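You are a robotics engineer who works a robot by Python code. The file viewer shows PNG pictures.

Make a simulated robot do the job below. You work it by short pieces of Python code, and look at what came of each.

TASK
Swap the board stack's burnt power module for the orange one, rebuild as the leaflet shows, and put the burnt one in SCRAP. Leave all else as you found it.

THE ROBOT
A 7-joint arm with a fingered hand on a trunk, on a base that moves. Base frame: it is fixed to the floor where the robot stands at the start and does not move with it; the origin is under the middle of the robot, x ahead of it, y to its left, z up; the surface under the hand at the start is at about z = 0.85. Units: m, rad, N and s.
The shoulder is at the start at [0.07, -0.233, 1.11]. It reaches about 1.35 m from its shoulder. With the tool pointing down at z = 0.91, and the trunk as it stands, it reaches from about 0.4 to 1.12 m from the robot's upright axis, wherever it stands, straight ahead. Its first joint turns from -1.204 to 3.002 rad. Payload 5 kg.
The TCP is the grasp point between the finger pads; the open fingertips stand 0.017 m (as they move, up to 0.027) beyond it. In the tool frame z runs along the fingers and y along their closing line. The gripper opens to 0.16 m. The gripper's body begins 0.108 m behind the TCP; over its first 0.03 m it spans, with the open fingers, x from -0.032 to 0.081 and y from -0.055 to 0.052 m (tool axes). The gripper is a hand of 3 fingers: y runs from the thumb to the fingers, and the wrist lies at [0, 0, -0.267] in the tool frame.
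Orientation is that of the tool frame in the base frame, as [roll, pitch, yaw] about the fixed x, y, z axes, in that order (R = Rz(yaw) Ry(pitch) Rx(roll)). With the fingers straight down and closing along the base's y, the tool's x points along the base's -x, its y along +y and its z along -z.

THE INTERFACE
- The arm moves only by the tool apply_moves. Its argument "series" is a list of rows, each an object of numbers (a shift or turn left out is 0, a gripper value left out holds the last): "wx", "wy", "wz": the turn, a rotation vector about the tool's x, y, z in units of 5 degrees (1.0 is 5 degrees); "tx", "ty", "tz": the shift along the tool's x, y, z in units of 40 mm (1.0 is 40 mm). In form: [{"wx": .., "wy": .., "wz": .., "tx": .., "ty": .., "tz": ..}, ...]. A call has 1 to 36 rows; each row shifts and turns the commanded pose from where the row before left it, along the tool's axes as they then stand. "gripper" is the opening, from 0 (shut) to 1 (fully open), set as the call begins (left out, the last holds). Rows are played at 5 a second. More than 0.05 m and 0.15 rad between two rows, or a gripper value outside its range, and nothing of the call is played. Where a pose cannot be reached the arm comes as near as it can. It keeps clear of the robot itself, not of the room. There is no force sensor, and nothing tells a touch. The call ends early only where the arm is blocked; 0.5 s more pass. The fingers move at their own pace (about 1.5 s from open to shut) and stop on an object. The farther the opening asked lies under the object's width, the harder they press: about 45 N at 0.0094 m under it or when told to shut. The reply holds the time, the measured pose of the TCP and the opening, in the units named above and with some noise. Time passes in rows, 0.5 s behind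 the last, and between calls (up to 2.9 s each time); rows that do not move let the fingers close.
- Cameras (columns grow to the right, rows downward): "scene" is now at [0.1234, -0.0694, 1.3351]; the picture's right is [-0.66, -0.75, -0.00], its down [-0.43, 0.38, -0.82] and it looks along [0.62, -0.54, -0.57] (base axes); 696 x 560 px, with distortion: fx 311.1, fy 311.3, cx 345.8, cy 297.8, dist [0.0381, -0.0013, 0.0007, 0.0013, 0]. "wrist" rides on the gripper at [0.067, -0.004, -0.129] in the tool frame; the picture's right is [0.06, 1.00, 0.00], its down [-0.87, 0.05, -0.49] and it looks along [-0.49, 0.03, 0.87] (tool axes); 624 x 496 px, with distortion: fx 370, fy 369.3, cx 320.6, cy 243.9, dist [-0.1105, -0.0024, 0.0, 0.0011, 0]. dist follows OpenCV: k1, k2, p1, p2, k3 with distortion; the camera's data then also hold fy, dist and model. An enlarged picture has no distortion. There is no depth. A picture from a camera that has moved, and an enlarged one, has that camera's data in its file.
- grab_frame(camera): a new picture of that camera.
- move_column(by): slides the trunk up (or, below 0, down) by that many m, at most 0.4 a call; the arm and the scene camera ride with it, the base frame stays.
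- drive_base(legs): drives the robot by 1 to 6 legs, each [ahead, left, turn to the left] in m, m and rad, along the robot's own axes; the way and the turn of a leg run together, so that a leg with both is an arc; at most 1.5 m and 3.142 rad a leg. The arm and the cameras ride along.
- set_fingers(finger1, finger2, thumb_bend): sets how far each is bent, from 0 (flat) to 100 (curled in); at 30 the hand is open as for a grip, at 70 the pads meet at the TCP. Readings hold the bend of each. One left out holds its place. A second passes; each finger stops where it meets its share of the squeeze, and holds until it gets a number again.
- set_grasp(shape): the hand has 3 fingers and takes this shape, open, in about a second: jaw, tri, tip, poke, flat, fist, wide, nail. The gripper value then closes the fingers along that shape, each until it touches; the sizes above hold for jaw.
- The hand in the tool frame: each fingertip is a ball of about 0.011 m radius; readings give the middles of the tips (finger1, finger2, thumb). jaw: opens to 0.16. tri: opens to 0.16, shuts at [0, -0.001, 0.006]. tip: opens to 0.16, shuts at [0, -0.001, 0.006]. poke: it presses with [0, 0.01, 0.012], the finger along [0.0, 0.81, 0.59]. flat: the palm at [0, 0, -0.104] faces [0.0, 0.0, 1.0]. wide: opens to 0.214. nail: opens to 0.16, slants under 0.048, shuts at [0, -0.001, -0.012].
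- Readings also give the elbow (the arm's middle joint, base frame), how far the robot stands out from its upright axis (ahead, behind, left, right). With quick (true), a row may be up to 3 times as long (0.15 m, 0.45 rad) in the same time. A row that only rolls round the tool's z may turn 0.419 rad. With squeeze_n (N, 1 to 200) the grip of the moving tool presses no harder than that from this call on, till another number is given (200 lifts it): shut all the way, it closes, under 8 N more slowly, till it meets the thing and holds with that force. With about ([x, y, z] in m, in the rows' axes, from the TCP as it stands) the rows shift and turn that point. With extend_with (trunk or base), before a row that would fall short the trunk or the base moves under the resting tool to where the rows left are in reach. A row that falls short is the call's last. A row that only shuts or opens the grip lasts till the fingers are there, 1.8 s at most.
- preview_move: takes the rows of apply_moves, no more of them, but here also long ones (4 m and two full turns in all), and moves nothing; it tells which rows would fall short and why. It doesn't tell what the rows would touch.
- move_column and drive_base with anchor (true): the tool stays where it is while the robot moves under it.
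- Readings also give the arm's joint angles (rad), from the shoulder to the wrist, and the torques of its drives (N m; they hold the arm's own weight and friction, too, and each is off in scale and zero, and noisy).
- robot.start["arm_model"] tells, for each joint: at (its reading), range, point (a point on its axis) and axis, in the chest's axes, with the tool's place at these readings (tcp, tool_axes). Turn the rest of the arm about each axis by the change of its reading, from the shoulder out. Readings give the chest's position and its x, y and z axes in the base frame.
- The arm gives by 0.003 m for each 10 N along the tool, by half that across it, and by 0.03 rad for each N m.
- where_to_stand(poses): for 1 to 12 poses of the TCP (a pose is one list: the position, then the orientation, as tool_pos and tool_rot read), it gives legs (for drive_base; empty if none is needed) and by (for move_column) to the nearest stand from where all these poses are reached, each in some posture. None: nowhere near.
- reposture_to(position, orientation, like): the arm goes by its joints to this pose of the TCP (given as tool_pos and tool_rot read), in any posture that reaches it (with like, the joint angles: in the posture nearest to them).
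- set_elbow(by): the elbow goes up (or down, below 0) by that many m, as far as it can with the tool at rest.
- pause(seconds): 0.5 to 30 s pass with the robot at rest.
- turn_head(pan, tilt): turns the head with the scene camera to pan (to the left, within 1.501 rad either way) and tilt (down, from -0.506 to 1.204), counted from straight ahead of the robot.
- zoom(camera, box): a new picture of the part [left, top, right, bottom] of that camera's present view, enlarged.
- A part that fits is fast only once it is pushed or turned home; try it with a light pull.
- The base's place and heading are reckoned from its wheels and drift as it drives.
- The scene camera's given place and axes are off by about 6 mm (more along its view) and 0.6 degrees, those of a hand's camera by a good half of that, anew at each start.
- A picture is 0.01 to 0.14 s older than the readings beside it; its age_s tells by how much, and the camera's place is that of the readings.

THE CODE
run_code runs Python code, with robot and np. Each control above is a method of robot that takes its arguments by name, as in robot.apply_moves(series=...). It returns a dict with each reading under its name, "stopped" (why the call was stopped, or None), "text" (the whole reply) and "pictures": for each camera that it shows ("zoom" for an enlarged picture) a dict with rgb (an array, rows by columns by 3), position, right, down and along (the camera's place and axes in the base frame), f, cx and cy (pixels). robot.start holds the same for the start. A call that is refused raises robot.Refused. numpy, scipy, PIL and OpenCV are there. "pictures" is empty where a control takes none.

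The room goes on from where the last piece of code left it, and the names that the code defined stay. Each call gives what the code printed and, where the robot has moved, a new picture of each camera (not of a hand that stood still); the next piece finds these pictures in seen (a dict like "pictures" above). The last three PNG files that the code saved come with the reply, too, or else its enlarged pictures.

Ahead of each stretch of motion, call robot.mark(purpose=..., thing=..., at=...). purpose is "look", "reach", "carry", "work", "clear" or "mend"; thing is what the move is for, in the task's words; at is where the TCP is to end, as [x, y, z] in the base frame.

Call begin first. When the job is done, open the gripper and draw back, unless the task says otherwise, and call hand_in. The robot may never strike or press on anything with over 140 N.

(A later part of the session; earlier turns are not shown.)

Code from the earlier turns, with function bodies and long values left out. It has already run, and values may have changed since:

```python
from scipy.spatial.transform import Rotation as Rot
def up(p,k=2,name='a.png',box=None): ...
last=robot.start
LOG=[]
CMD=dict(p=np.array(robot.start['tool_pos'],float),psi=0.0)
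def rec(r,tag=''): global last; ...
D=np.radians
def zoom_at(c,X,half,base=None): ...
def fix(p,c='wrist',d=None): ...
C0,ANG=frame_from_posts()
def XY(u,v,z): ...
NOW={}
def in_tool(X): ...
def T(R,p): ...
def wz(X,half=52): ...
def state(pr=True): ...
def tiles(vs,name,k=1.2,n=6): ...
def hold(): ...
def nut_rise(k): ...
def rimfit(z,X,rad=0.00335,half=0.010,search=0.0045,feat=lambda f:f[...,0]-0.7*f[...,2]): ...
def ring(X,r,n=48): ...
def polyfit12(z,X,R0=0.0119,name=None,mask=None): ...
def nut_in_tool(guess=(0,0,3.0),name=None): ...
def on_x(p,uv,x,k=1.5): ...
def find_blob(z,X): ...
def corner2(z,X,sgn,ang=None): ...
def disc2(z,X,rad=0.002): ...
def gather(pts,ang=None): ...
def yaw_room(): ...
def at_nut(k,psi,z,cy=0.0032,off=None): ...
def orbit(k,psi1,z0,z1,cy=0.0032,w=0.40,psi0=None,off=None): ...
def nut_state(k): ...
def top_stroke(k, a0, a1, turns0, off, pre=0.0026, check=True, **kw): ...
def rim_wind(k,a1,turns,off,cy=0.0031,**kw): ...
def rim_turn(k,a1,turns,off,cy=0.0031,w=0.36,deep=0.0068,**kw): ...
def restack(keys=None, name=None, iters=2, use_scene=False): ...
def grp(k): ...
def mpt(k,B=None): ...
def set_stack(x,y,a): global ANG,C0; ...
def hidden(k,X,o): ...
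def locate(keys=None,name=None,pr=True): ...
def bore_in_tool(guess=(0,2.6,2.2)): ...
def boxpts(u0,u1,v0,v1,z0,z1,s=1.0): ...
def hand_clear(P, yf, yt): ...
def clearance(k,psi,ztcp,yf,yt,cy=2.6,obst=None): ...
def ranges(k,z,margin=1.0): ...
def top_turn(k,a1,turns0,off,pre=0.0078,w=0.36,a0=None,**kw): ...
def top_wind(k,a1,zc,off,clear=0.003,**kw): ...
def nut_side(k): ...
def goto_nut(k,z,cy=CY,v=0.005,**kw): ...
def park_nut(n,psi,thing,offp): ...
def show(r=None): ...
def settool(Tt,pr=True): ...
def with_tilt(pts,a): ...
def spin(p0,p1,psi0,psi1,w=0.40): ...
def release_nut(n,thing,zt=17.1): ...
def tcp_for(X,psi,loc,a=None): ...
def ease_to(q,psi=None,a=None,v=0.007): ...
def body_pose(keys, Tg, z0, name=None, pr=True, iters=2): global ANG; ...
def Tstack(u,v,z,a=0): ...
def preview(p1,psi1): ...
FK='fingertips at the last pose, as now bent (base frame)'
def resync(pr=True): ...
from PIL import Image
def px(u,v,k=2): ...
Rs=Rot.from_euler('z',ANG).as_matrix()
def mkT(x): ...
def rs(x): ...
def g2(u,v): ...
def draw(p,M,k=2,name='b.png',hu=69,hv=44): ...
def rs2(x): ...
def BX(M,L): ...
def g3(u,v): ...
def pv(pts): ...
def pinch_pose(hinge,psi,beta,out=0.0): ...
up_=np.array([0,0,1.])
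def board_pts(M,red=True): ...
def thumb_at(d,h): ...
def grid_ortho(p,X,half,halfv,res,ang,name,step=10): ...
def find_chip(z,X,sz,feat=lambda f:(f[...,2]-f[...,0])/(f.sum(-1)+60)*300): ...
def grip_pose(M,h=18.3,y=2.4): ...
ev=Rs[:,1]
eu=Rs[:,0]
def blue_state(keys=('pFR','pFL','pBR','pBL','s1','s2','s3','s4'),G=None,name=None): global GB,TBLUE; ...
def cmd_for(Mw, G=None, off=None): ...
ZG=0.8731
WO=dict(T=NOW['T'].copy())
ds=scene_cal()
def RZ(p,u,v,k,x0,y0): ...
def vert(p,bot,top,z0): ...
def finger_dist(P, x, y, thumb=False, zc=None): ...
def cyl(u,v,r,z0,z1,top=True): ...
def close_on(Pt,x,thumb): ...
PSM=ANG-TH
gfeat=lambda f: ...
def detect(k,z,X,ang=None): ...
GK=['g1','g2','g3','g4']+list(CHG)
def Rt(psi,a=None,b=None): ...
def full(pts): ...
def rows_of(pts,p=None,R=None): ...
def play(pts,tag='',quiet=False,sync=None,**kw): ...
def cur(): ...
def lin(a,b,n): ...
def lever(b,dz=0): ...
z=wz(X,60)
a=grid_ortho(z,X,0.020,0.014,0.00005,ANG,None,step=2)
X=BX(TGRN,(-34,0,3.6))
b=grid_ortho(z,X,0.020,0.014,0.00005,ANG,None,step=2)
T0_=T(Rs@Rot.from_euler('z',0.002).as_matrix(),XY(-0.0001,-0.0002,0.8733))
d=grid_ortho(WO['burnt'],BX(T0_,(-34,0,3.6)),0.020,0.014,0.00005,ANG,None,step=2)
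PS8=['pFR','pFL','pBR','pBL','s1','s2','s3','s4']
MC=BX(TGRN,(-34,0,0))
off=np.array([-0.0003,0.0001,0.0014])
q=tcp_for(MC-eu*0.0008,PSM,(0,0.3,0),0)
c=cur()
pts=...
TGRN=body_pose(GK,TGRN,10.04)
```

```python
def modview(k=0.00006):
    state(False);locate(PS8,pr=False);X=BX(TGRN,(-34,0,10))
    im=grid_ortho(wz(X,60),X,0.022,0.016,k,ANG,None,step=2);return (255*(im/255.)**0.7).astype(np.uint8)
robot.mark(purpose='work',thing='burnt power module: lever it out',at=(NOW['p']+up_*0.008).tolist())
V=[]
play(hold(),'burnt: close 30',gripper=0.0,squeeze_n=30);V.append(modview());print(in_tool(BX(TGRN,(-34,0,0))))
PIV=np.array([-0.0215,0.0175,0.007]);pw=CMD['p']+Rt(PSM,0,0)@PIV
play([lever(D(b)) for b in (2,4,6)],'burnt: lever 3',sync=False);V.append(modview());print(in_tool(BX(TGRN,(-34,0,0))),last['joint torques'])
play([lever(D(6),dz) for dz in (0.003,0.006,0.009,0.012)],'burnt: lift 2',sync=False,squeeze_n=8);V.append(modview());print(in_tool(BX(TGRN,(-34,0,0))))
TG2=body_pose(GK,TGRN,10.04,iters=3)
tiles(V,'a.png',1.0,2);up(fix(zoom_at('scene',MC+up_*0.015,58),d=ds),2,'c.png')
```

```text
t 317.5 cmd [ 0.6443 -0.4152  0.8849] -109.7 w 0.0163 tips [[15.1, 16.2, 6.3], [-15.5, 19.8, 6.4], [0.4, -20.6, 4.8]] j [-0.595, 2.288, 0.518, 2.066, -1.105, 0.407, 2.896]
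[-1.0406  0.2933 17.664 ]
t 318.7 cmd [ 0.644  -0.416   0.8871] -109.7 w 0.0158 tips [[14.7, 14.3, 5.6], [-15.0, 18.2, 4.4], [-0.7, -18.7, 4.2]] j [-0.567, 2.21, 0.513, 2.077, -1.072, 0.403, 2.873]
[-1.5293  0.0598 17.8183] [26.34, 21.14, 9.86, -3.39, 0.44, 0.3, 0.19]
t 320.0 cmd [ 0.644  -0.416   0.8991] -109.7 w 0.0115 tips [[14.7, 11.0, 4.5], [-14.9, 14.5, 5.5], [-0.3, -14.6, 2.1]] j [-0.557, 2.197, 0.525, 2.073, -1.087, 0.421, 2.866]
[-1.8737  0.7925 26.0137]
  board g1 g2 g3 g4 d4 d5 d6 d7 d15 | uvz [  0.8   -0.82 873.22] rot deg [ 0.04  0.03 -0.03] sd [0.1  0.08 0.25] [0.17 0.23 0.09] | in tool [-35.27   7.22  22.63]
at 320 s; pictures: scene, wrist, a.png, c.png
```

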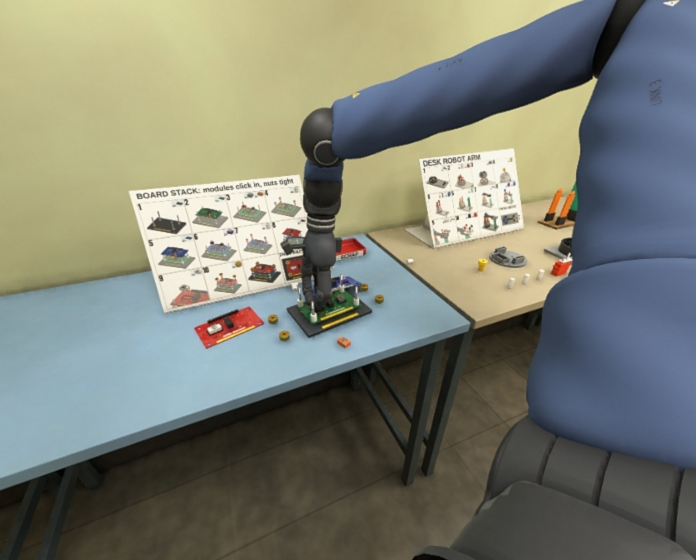

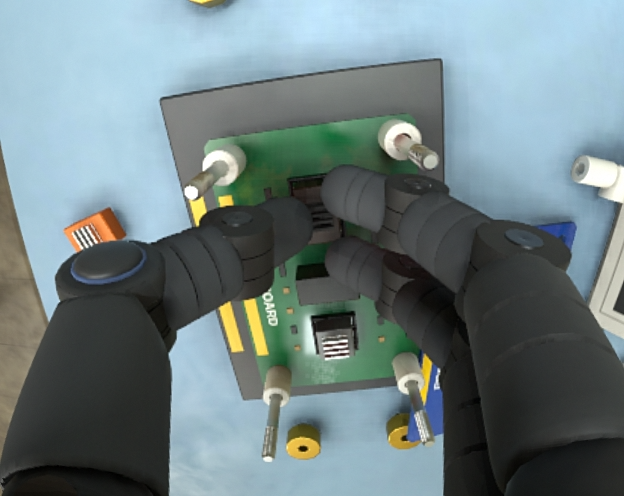

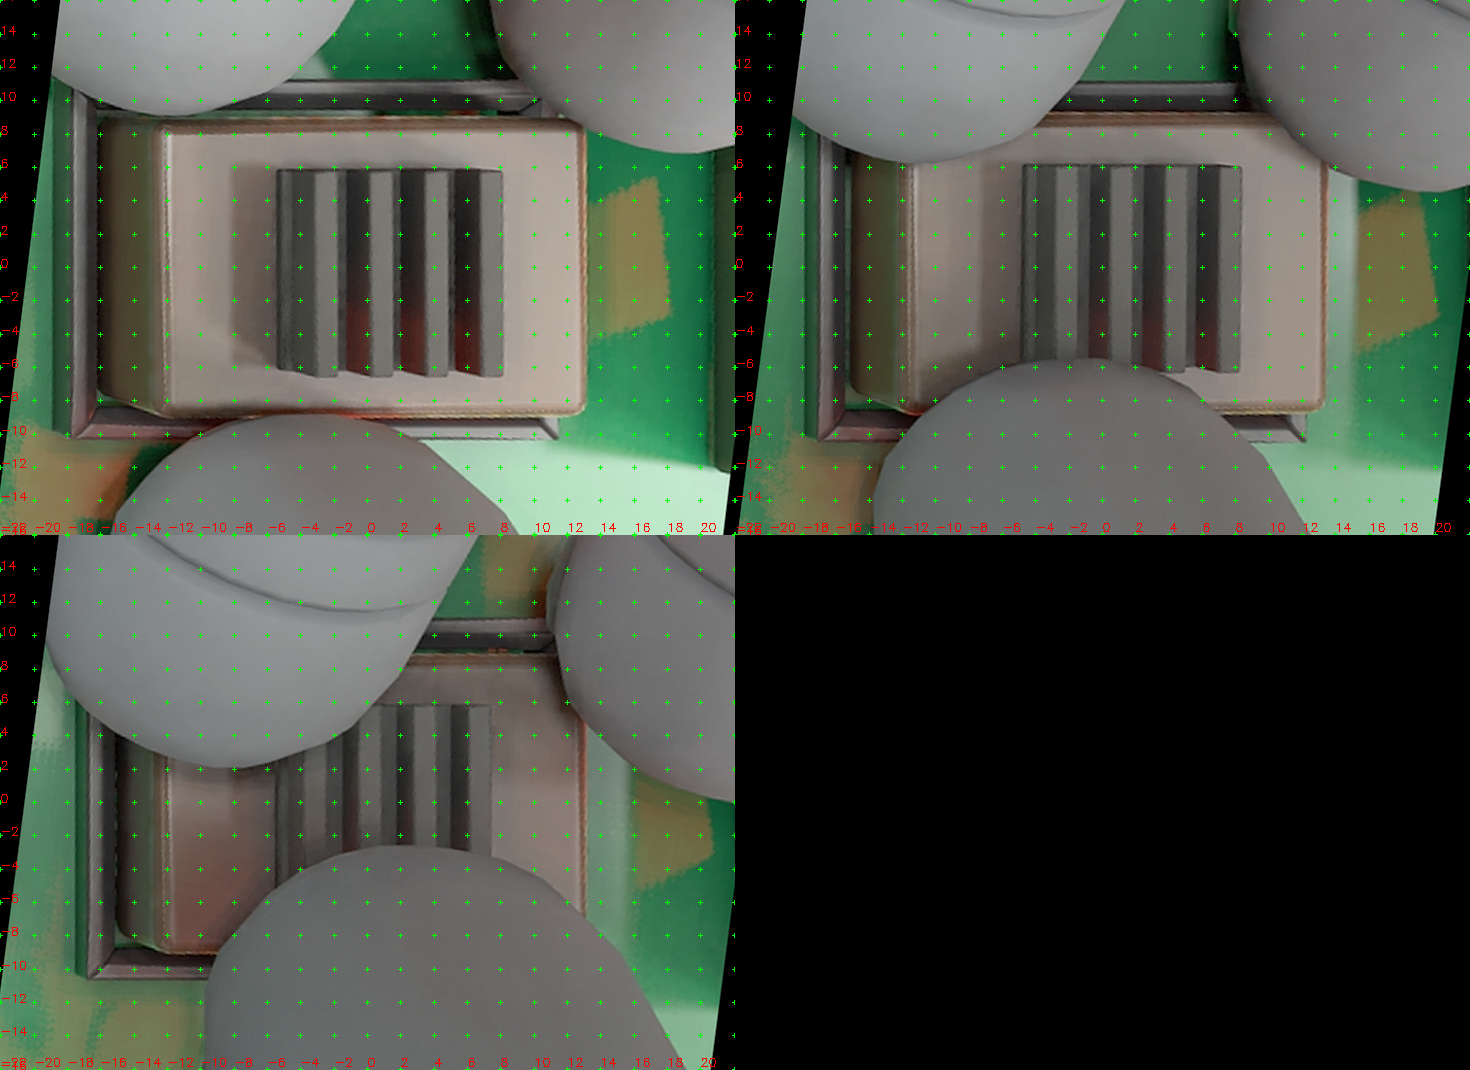

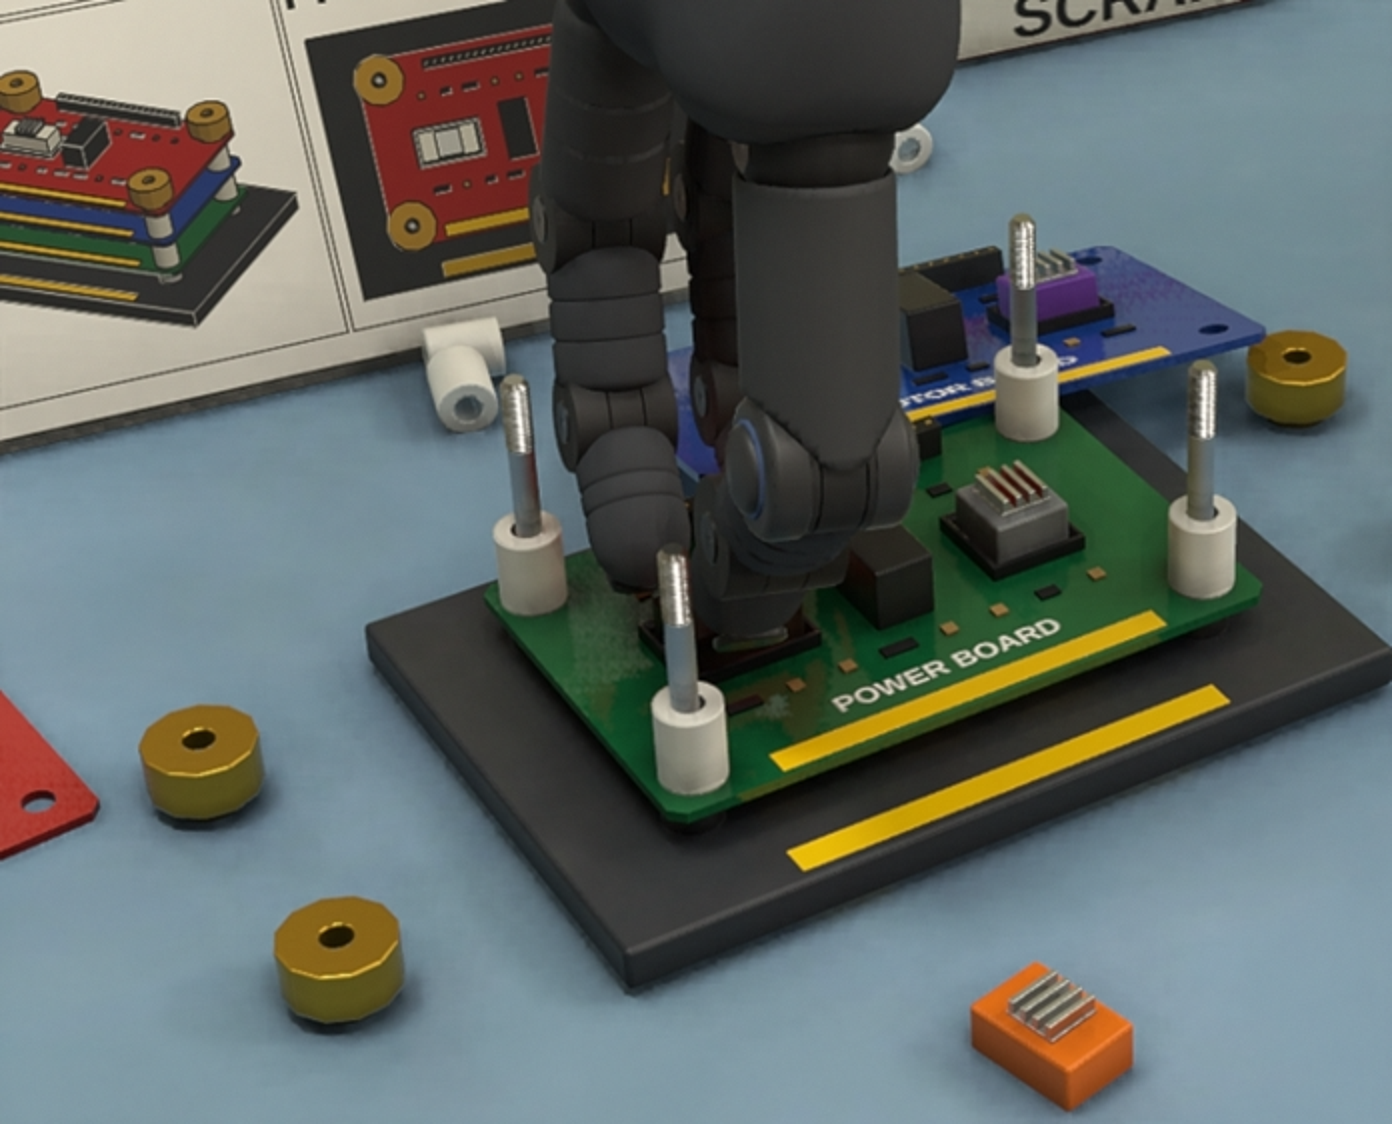

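```python
TGRN=TG2
A2=D(2.0);HC=BX(TGRN,(-29,15.3,0));HC[2]=ZG+0.0002
off=np.array([-0.0003,0.0001,0.0014])
robot.mark(purpose='mend',thing='burnt power module: tip it out of its socket',at=(HC+up_*0.017).tolist())
c=cur();top=(HC-ev*0.008+up_*0.044-off,ANG,A2,0)
play([(c[0]+up_*0.005,*c[1:])]+lin((c[0]+up_*0.005,*c[1:]),top,3),'burnt: up',sync=False,quiet=True,squeeze_n=30)
mid=(HC+up_*0.042-off,ANG,A2,0)
play(lin(top,mid,3)+lin(mid,(HC+up_*0.022-off,ANG,A2,0),4),'burnt: brace',sync=False,gripper=0.055/0.16);state();locate(PS8)
TGRN=body_pose(GK,TGRN,10.04);print(in_tool(HC),last['joint torques'])
up(wz(HC+up_*0.012,150),2,'a.png');up(fix(zoom_at('scene',MC+up_*0.015,58),d=ds),2,'c.png')
```

```text
t 323.3 cmd [ 0.6594 -0.4237  0.8939] -98.7 w 0.0545 tips [[15.2, 37.8, 6.6], [-14.3, 37.7, 6.6], [0.1, -39.2, 5.5]] j [-0.604, 2.313, 0.504, 2.011, -1.107, 0.454, 2.672]
  TCP [ 0.6595 -0.4246  0.8945] off [ 0.1 -0.8  0.6  2.1 -1.5 -6.3]
  feats pFR pFL pBL s1 s2 s4 (0 dropped) max 0.04 shift [ 0.1354 -0.1524  0.3099 -0.5529 -0.8713  1.2035] {'r': [-0.6, -0.8, 0.2], 'b': [-0.3, -0.3, 1.7], 'g': [0.1, -0.2, 2.7]}
  TCP [ 0.6596 -0.4247  0.8948] off [ 0.3 -1.   0.9  1.5 -2.4 -5.1]
  board g1 g2 g3 g4 d0 d4 d5 d6 d7 d8 d9 d10 d11 d12 d13 d14 d15 | uvz [  0.77  -0.78 873.26] rot deg [ 0.03  0.08 -0.01] sd [0.06 0.02 0.09] [0.09 0.08 0.04] | in tool [-28.11 -15.14  22.  ]
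[ 0.933  -0.0163 21.5232] [35.09, 20.55, 12.08, -4.53, 0.23, 0.04, 0.1]
at 323 s; pictures: scene, wrist, a.png, c.png
```

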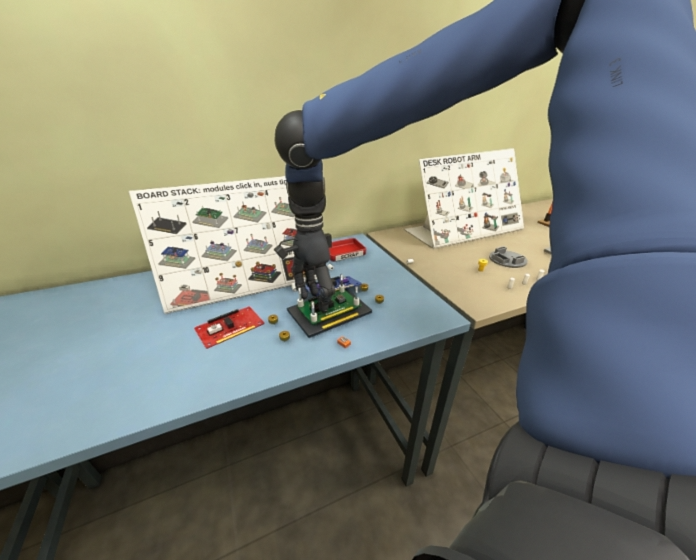

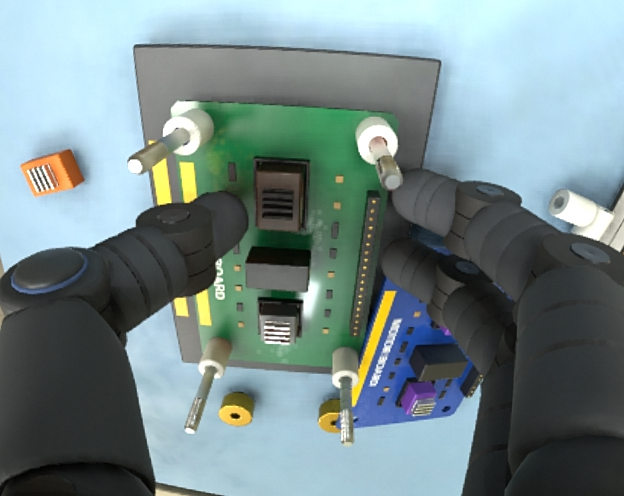

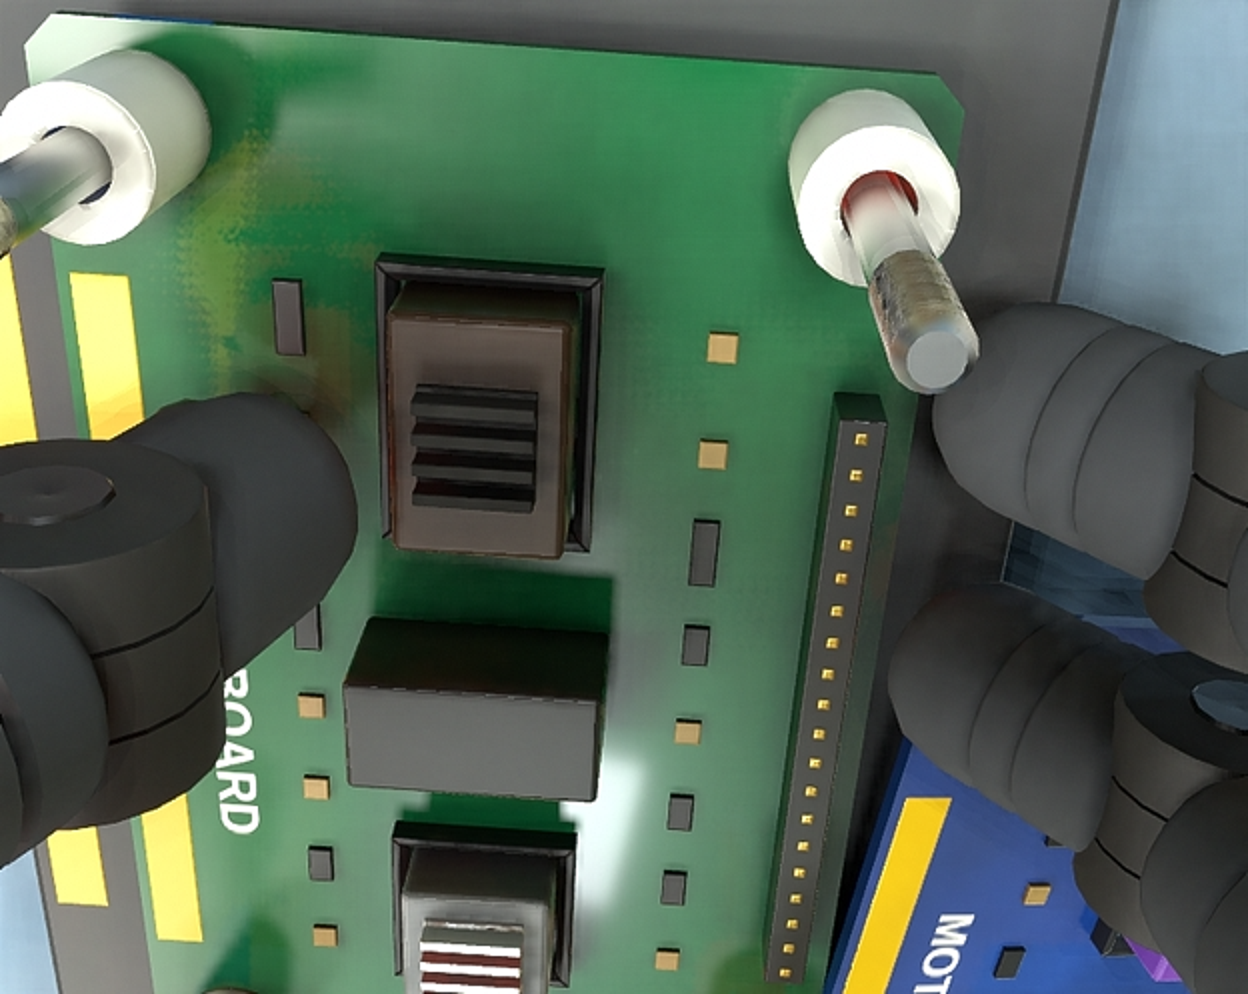

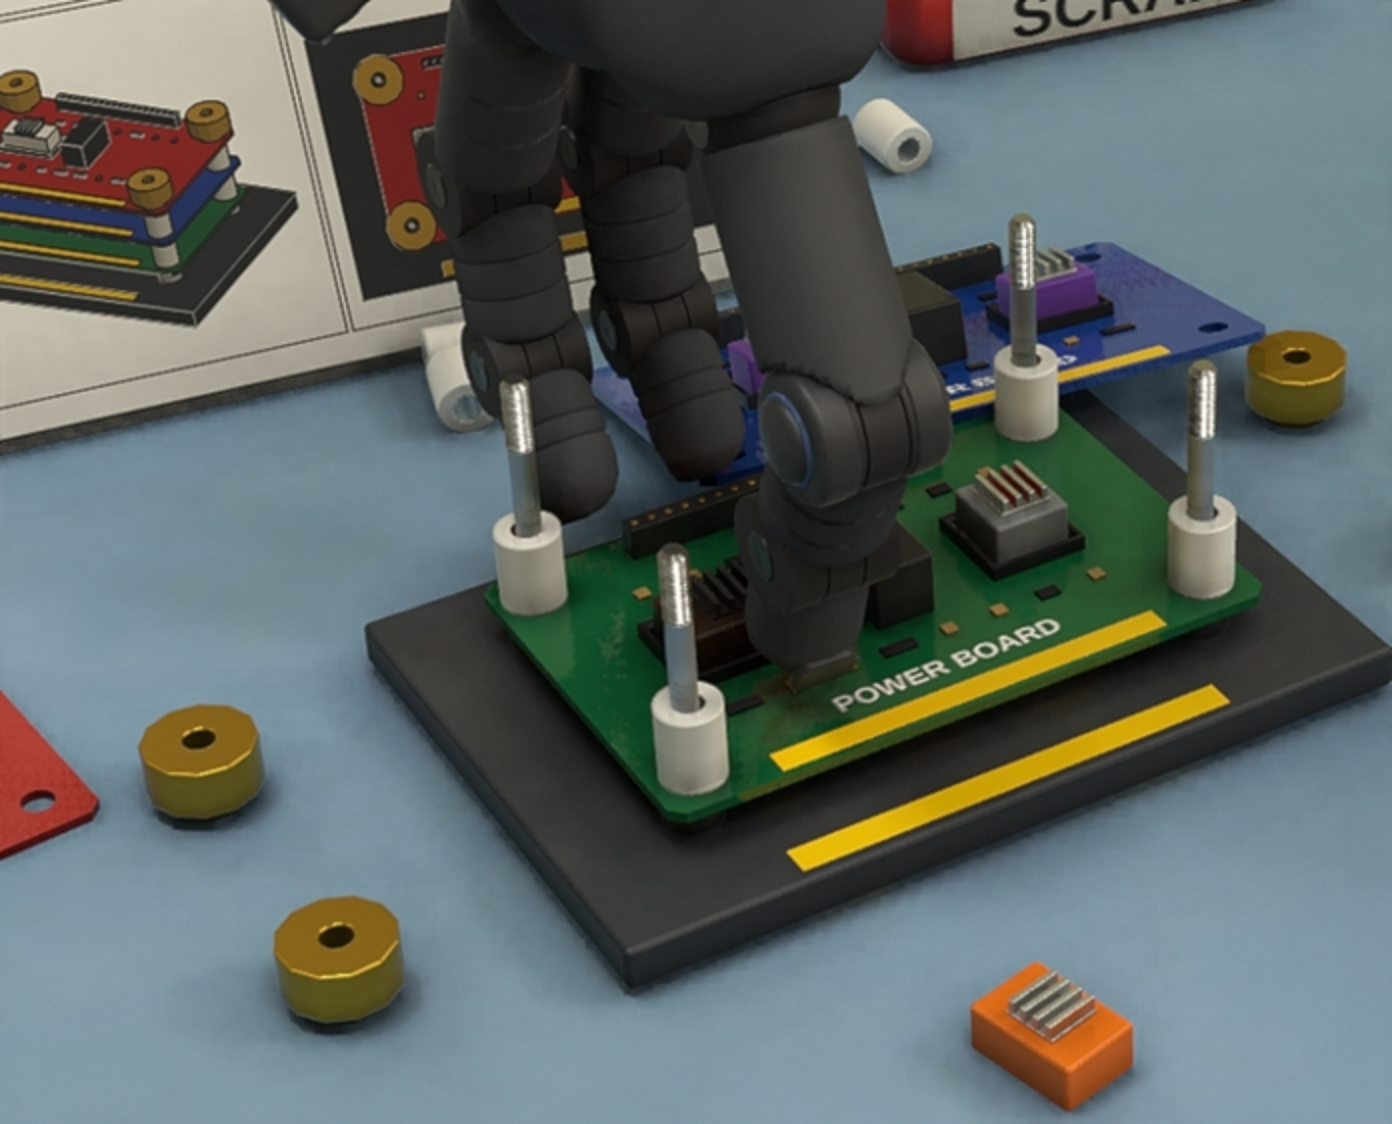

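```python
q=HC-eu*0.0003+up_*0.0155
play(ease_to(q-NOW['off'],ANG,v=0.003),'burnt: brace down',quiet=True,sync=False)
V=[modview()];print(in_tool(HC))
play(hold()*4,'burnt: push',gripper=0.0405/0.16,squeeze_n=30);V.append(modview());print(in_tool(HC))
TG2=body_pose(GK,TGRN,10.04,iters=3)
tiles(V,'a.png',1.0,2);up(wz(HC+up_*0.012,150),2,'b.png')
```

```text
[-0.6687  0.7687 16.2195]
t 326.1 cmd [ 0.6588 -0.4224  0.8879] -98.7 w 0.0416 tips [[15.5, 30.6, 5.7], [-15.1, 27.3, 4.9], [-0.3, -35.5, 6.3]] j [-0.606, 2.314, 0.506, 2.014, -1.101, 0.442, 2.676]
[-1.0237 -0.086  21.5144]
  board g1 g2 g3 g4 d0 d4 d5 d6 d7 d8 d9 d10 d11 d12 d13 d14 d15 | uvz [  0.33   0.08 873.4 ] rot deg [-0.24  0.06 -0.75] sd [0.06 0.02 0.09] [0.09 0.08 0.04] | in tool [-29.57 -14.47  21.8 ]
at 326 s; pictures: scene, wrist, a.png, b.png
```

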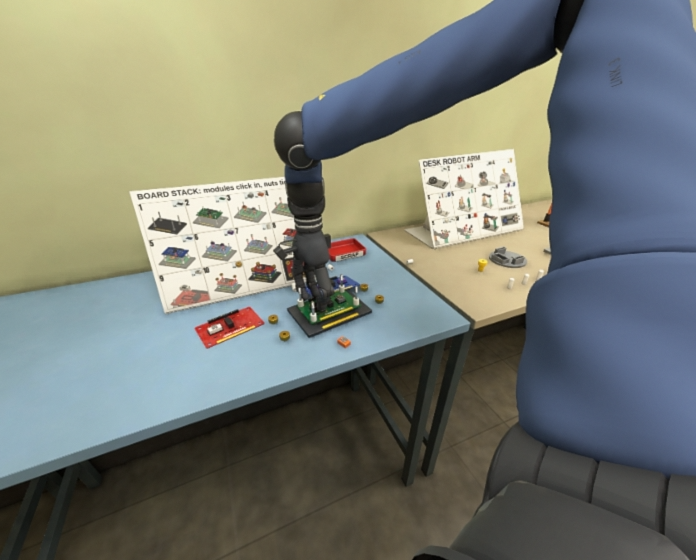

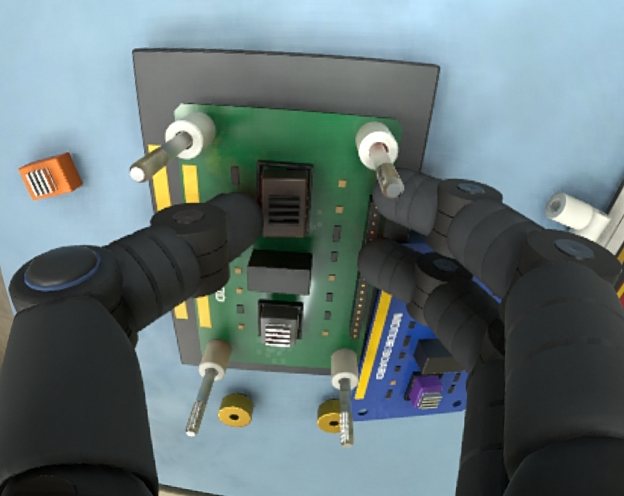

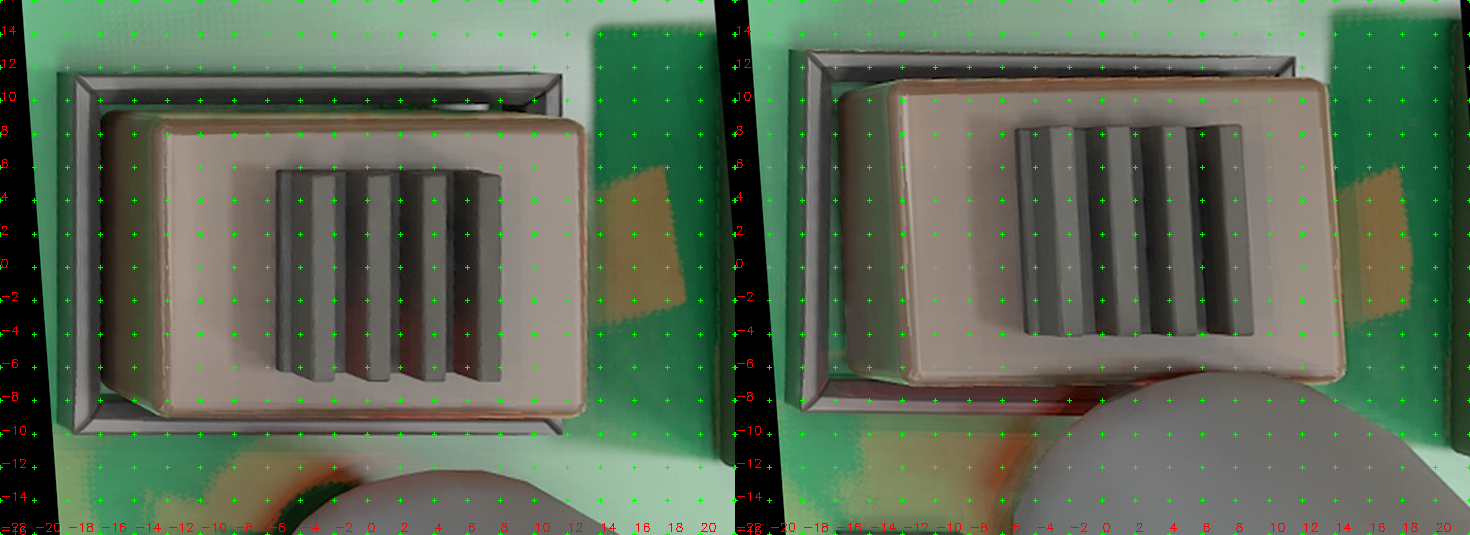

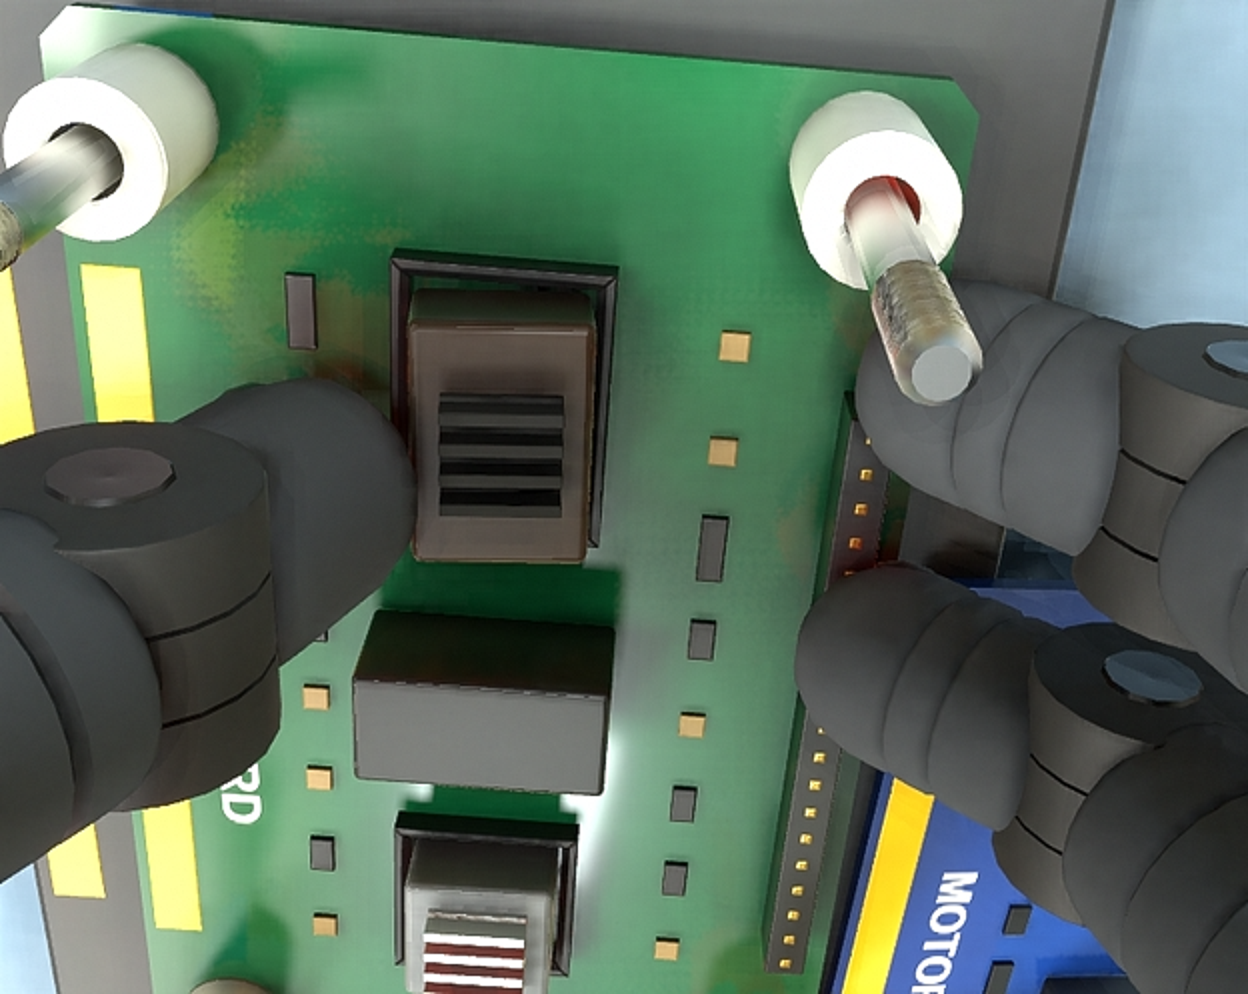

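```python
print(last['bend'],[in_tool(x).round(1).tolist() for x in robot.preview_move(series=[dict(tx=0.0)])[FK]],NOW['off'])
TGRN=TG2
r=robot.set_fingers(thumb_bend=last['bend'][2]+3);rec(r,'thumb push');show(r);print(r['bend'],r['joint torques'])
V=[modview()];print(in_tool(HC))
TG2=body_pose(GK,TGRN,10.04,iters=3)
tiles(V,'a.png',1.5,2);up(fix(zoom_at('scene',MC+up_*0.015,58),d=ds)['rgb'][130:430,170:530],4,'c.png')
```

```text
[60.0, 62.0, 59.0] [[15.3, 29.5, 12.1], [-15.2, 28.1, 11.2], [-0.4, -32.9, 10.5]] [ 0.0009 -0.0003  0.0069]
t 327.7 cmd [ 0.6588 -0.4224  0.8879] -98.7 w 0.0503 tips [[15.6, 29.9, 4.8], [-14.8, 36.6, 9.2], [-0.2, -34.7, 4.4]] j [-0.611, 2.314, 0.504, 2.011, -1.1, 0.447, 2.672]
[61.0, 56.0, 58.0] [30.68, 19.82, 10.35, -4.14, -0.13, -0.14, 0.05]
[-0.7967 -0.3578 17.6139]
  board g1 g2 g3 g4 d0 d4 d5 d6 d7 d8 d9 d10 d11 d12 d13 d14 d15 | uvz [  0.47   0.24 873.24] rot deg [ 0.02  0.03 -0.53] sd [0.06 0.02 0.09] [0.09 0.08 0.04] | in tool [-29.49 -14.56  18.  ]
at 328 s; pictures: scene, wrist, a.png, c.png
```

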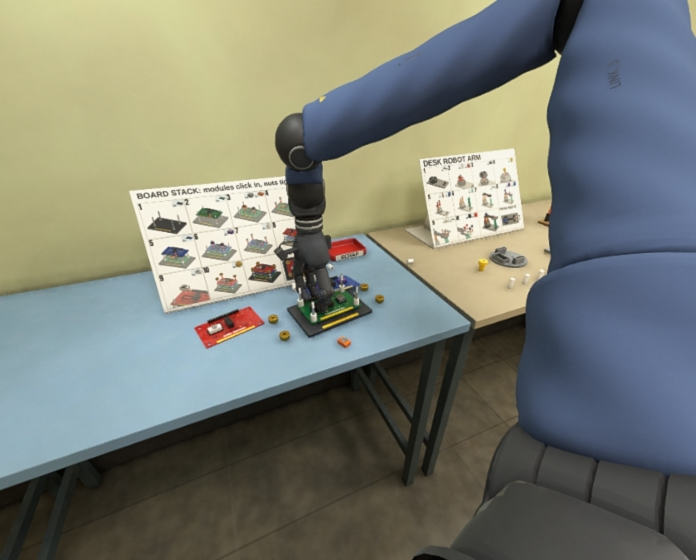

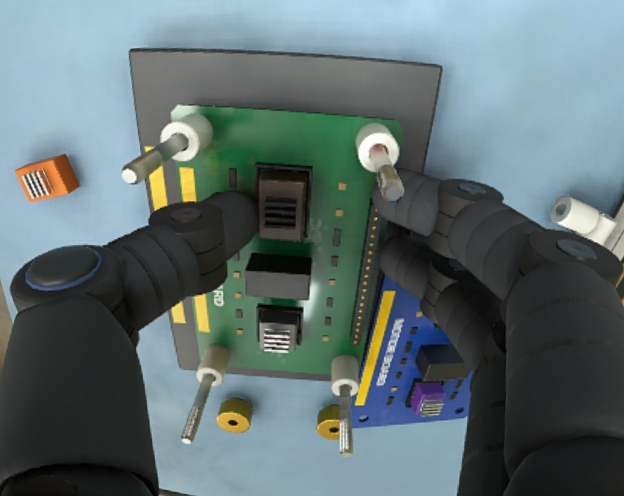

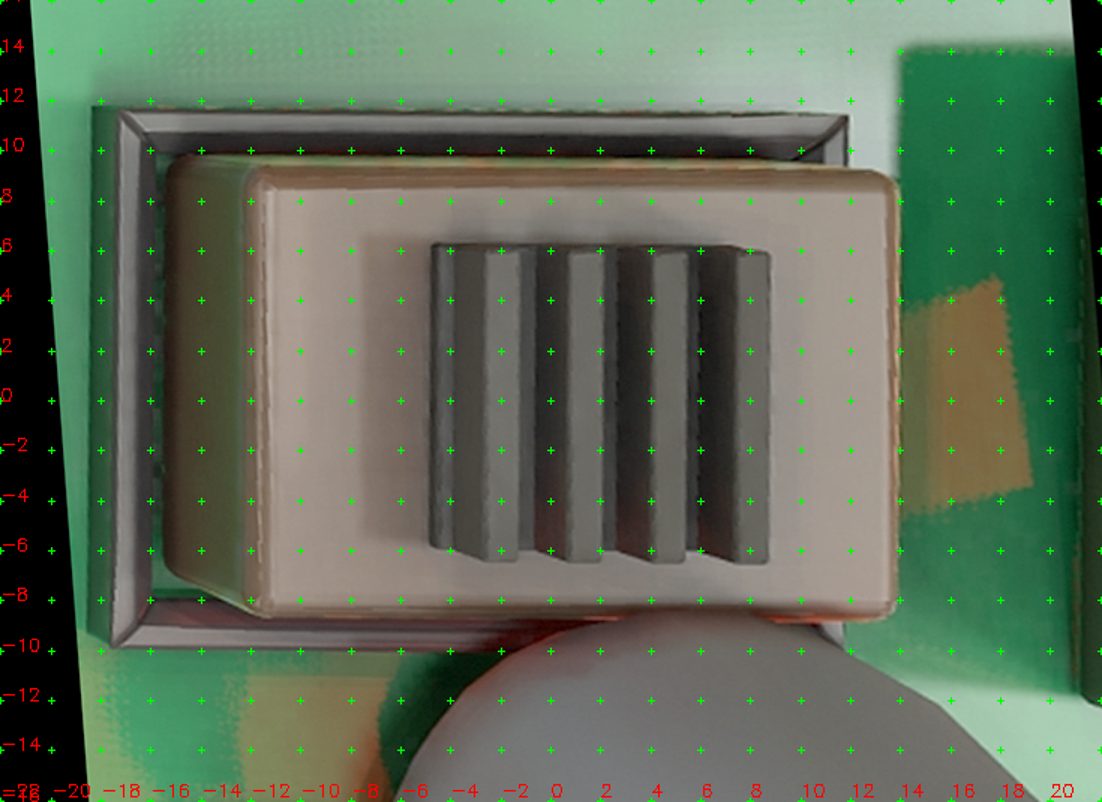

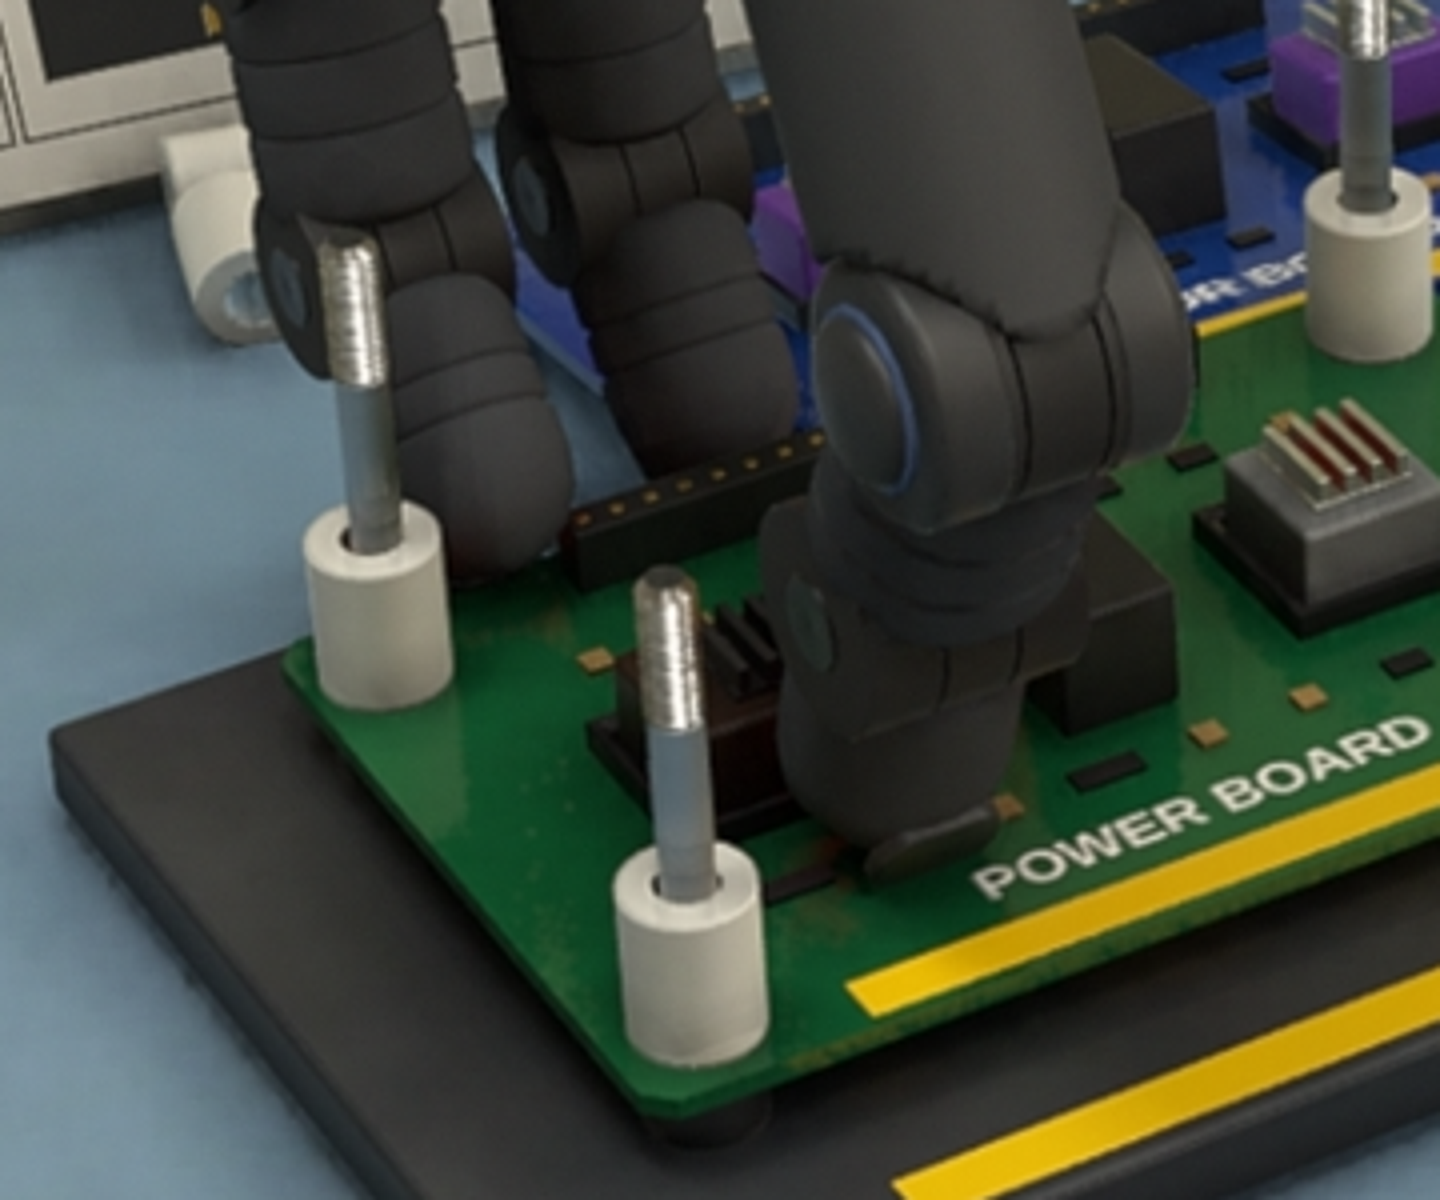

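```python
TGRN=TG2
MC=BX(TGRN,(-34,0,0));MC[2]=ZG+0.0002
robot.mark(purpose='reach',thing='burnt power module',at=(MC+up_*0.018).tolist())
c=cur()
play([c,(c[0]+up_*0.004,*c[1:])]+lin((c[0]+up_*0.004,*c[1:]),(c[0]+up_*0.028,ANG,0,0),3),'burnt: release',sync=False,gripper=0.055/0.16)
V=[modview()]
TG2=body_pose(GK,TGRN,10.04,iters=3);TGRN=TG2;V.append(modview())
tiles(V[1:],'a.png',1.5,2)
```

```text
t 330.2 cmd [ 0.6588 -0.4224  0.9159] -98.7 w 0.0546 tips [[15.5, 37.8, 6.0], [-15.3, 39.2, 7.5], [-0.1, -38.6, 5.4]] j [-0.56, 2.306, 0.508, 2.028, -1.115, 0.449, 2.677]
  board g1 g2 g3 g4 d0 d1 d4 d5 d6 d7 d8 d9 d10 d11 d12 d13 d14 d15 | uvz [  0.45   0.28 873.33] rot deg [ 0.05  0.08 -0.5 ] sd [0.06 0.02 0.11] [0.1  0.09 0.03] | in tool [-28.74 -14.23  43.39]
at 330 s; pictures: scene, wrist, a.png
```

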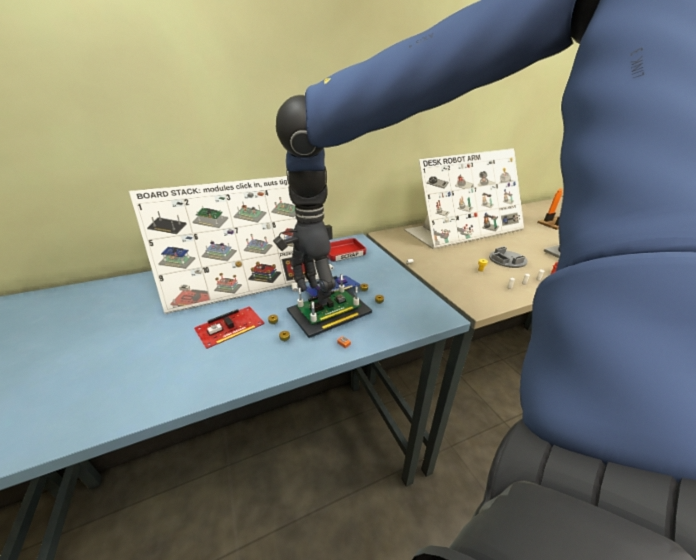

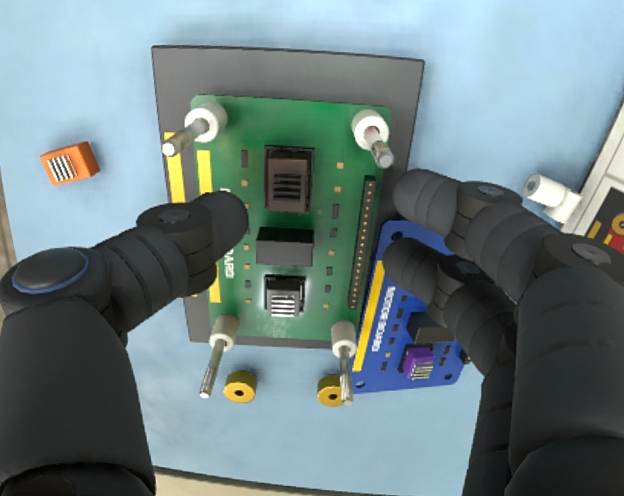

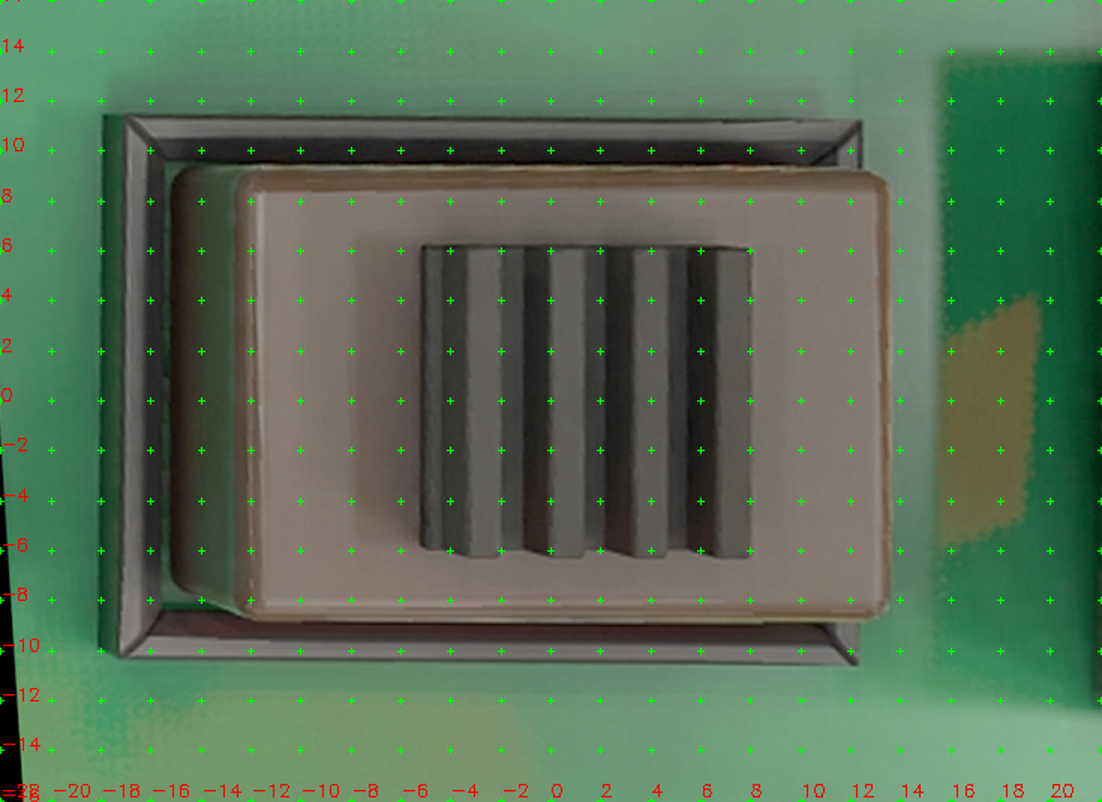

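```python
MC=BX(TGRN,(-34,0,0));MC[2]=ZG+0.0002
off=np.array([-0.0002,0.0001,0.0012])
q=tcp_for(MC-eu*0.0008,PSM,(0,0.3,0),0);c=cur()
a_=(q+up_*0.040-off,PSM,0,0)
play(lin(c,a_,4)+lin(a_,(q+up_*0.022-off,PSM,0,0),3),'burnt: regrip',sync=False,gripper=0.0255/0.16,squeeze_n=30,quiet=True);state(False);locate(PS8,pr=False);print(in_tool(MC))
play(ease_to(q+up_*0.0165-NOW['off'],PSM,v=0.003),'burnt: touch',sync=False);V=[modview()];print(in_tool(MC))
play(hold()*2,'burnt: close 5',gripper=0.0,squeeze_n=5);V.append(modview());print(in_tool(MC))
robot.mark(purpose='carry',thing='burnt power module',at=(NOW['p']+up_*0.008).tolist())
c=CMD['p'].copy()
play([(c+up_*z,PSM) for z in (0.002,0.004,0.007,0.010)],'burnt: lift',sync=False);V.append(modview());print(in_tool(MC))
TG2=body_pose(GK,TGRN,10.04,iters=3)
tiles(V,'a.png',1.0,2);up(fix(zoom_at('scene',MC+up_*0.015,58),d=ds)['rgb'][130:430,170:530],4,'c.png')
```

```text
[-1.2885  0.6683 21.4549]
t 332.7 cmd [ 0.6462 -0.4159  0.8891] -109.7 w 0.0255 tips [[14.5, 22.5, 6.1], [-14.9, 23.0, 6.0], [0.1, -24.2, 5.0]] j [-0.592, 2.286, 0.518, 2.07, -1.103, 0.401, 2.897]
[-0.7975  0.0677 18.1031]
t 333.6 cmd [ 0.6462 -0.4159  0.8891] -109.7 w 0.0145 tips [[14.9, 15.1, 6.9], [-14.7, 19.5, 6.7], [-0.1, -22.0, 4.9]] j [-0.592, 2.286, 0.518, 2.07, -1.103, 0.401, 2.897]
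[-0.8837 -0.2314 18.4066]
t 334.9 cmd [ 0.6462 -0.4159  0.8991] -109.7 w 0.0138 tips [[15.4, 15.0, 6.0], [-14.5, 18.9, 6.3], [-0.1, -20.7, 4.5]] j [-0.583, 2.279, 0.531, 2.066, -1.124, 0.414, 2.89]
[ 0.1879 -0.0354 27.0876]
  board g1 g2 g3 g4 d4 d5 d6 d7 d14 d15 | uvz [  0.74  -0.66 873.27] rot deg [ 0.01  0.03 -0.02] sd [0.11 0.08 0.21] [0.14 0.18 0.08] | in tool [-33.73   5.2   27.02]
at 335 s; pictures: scene, wrist, a.png, c.png
```

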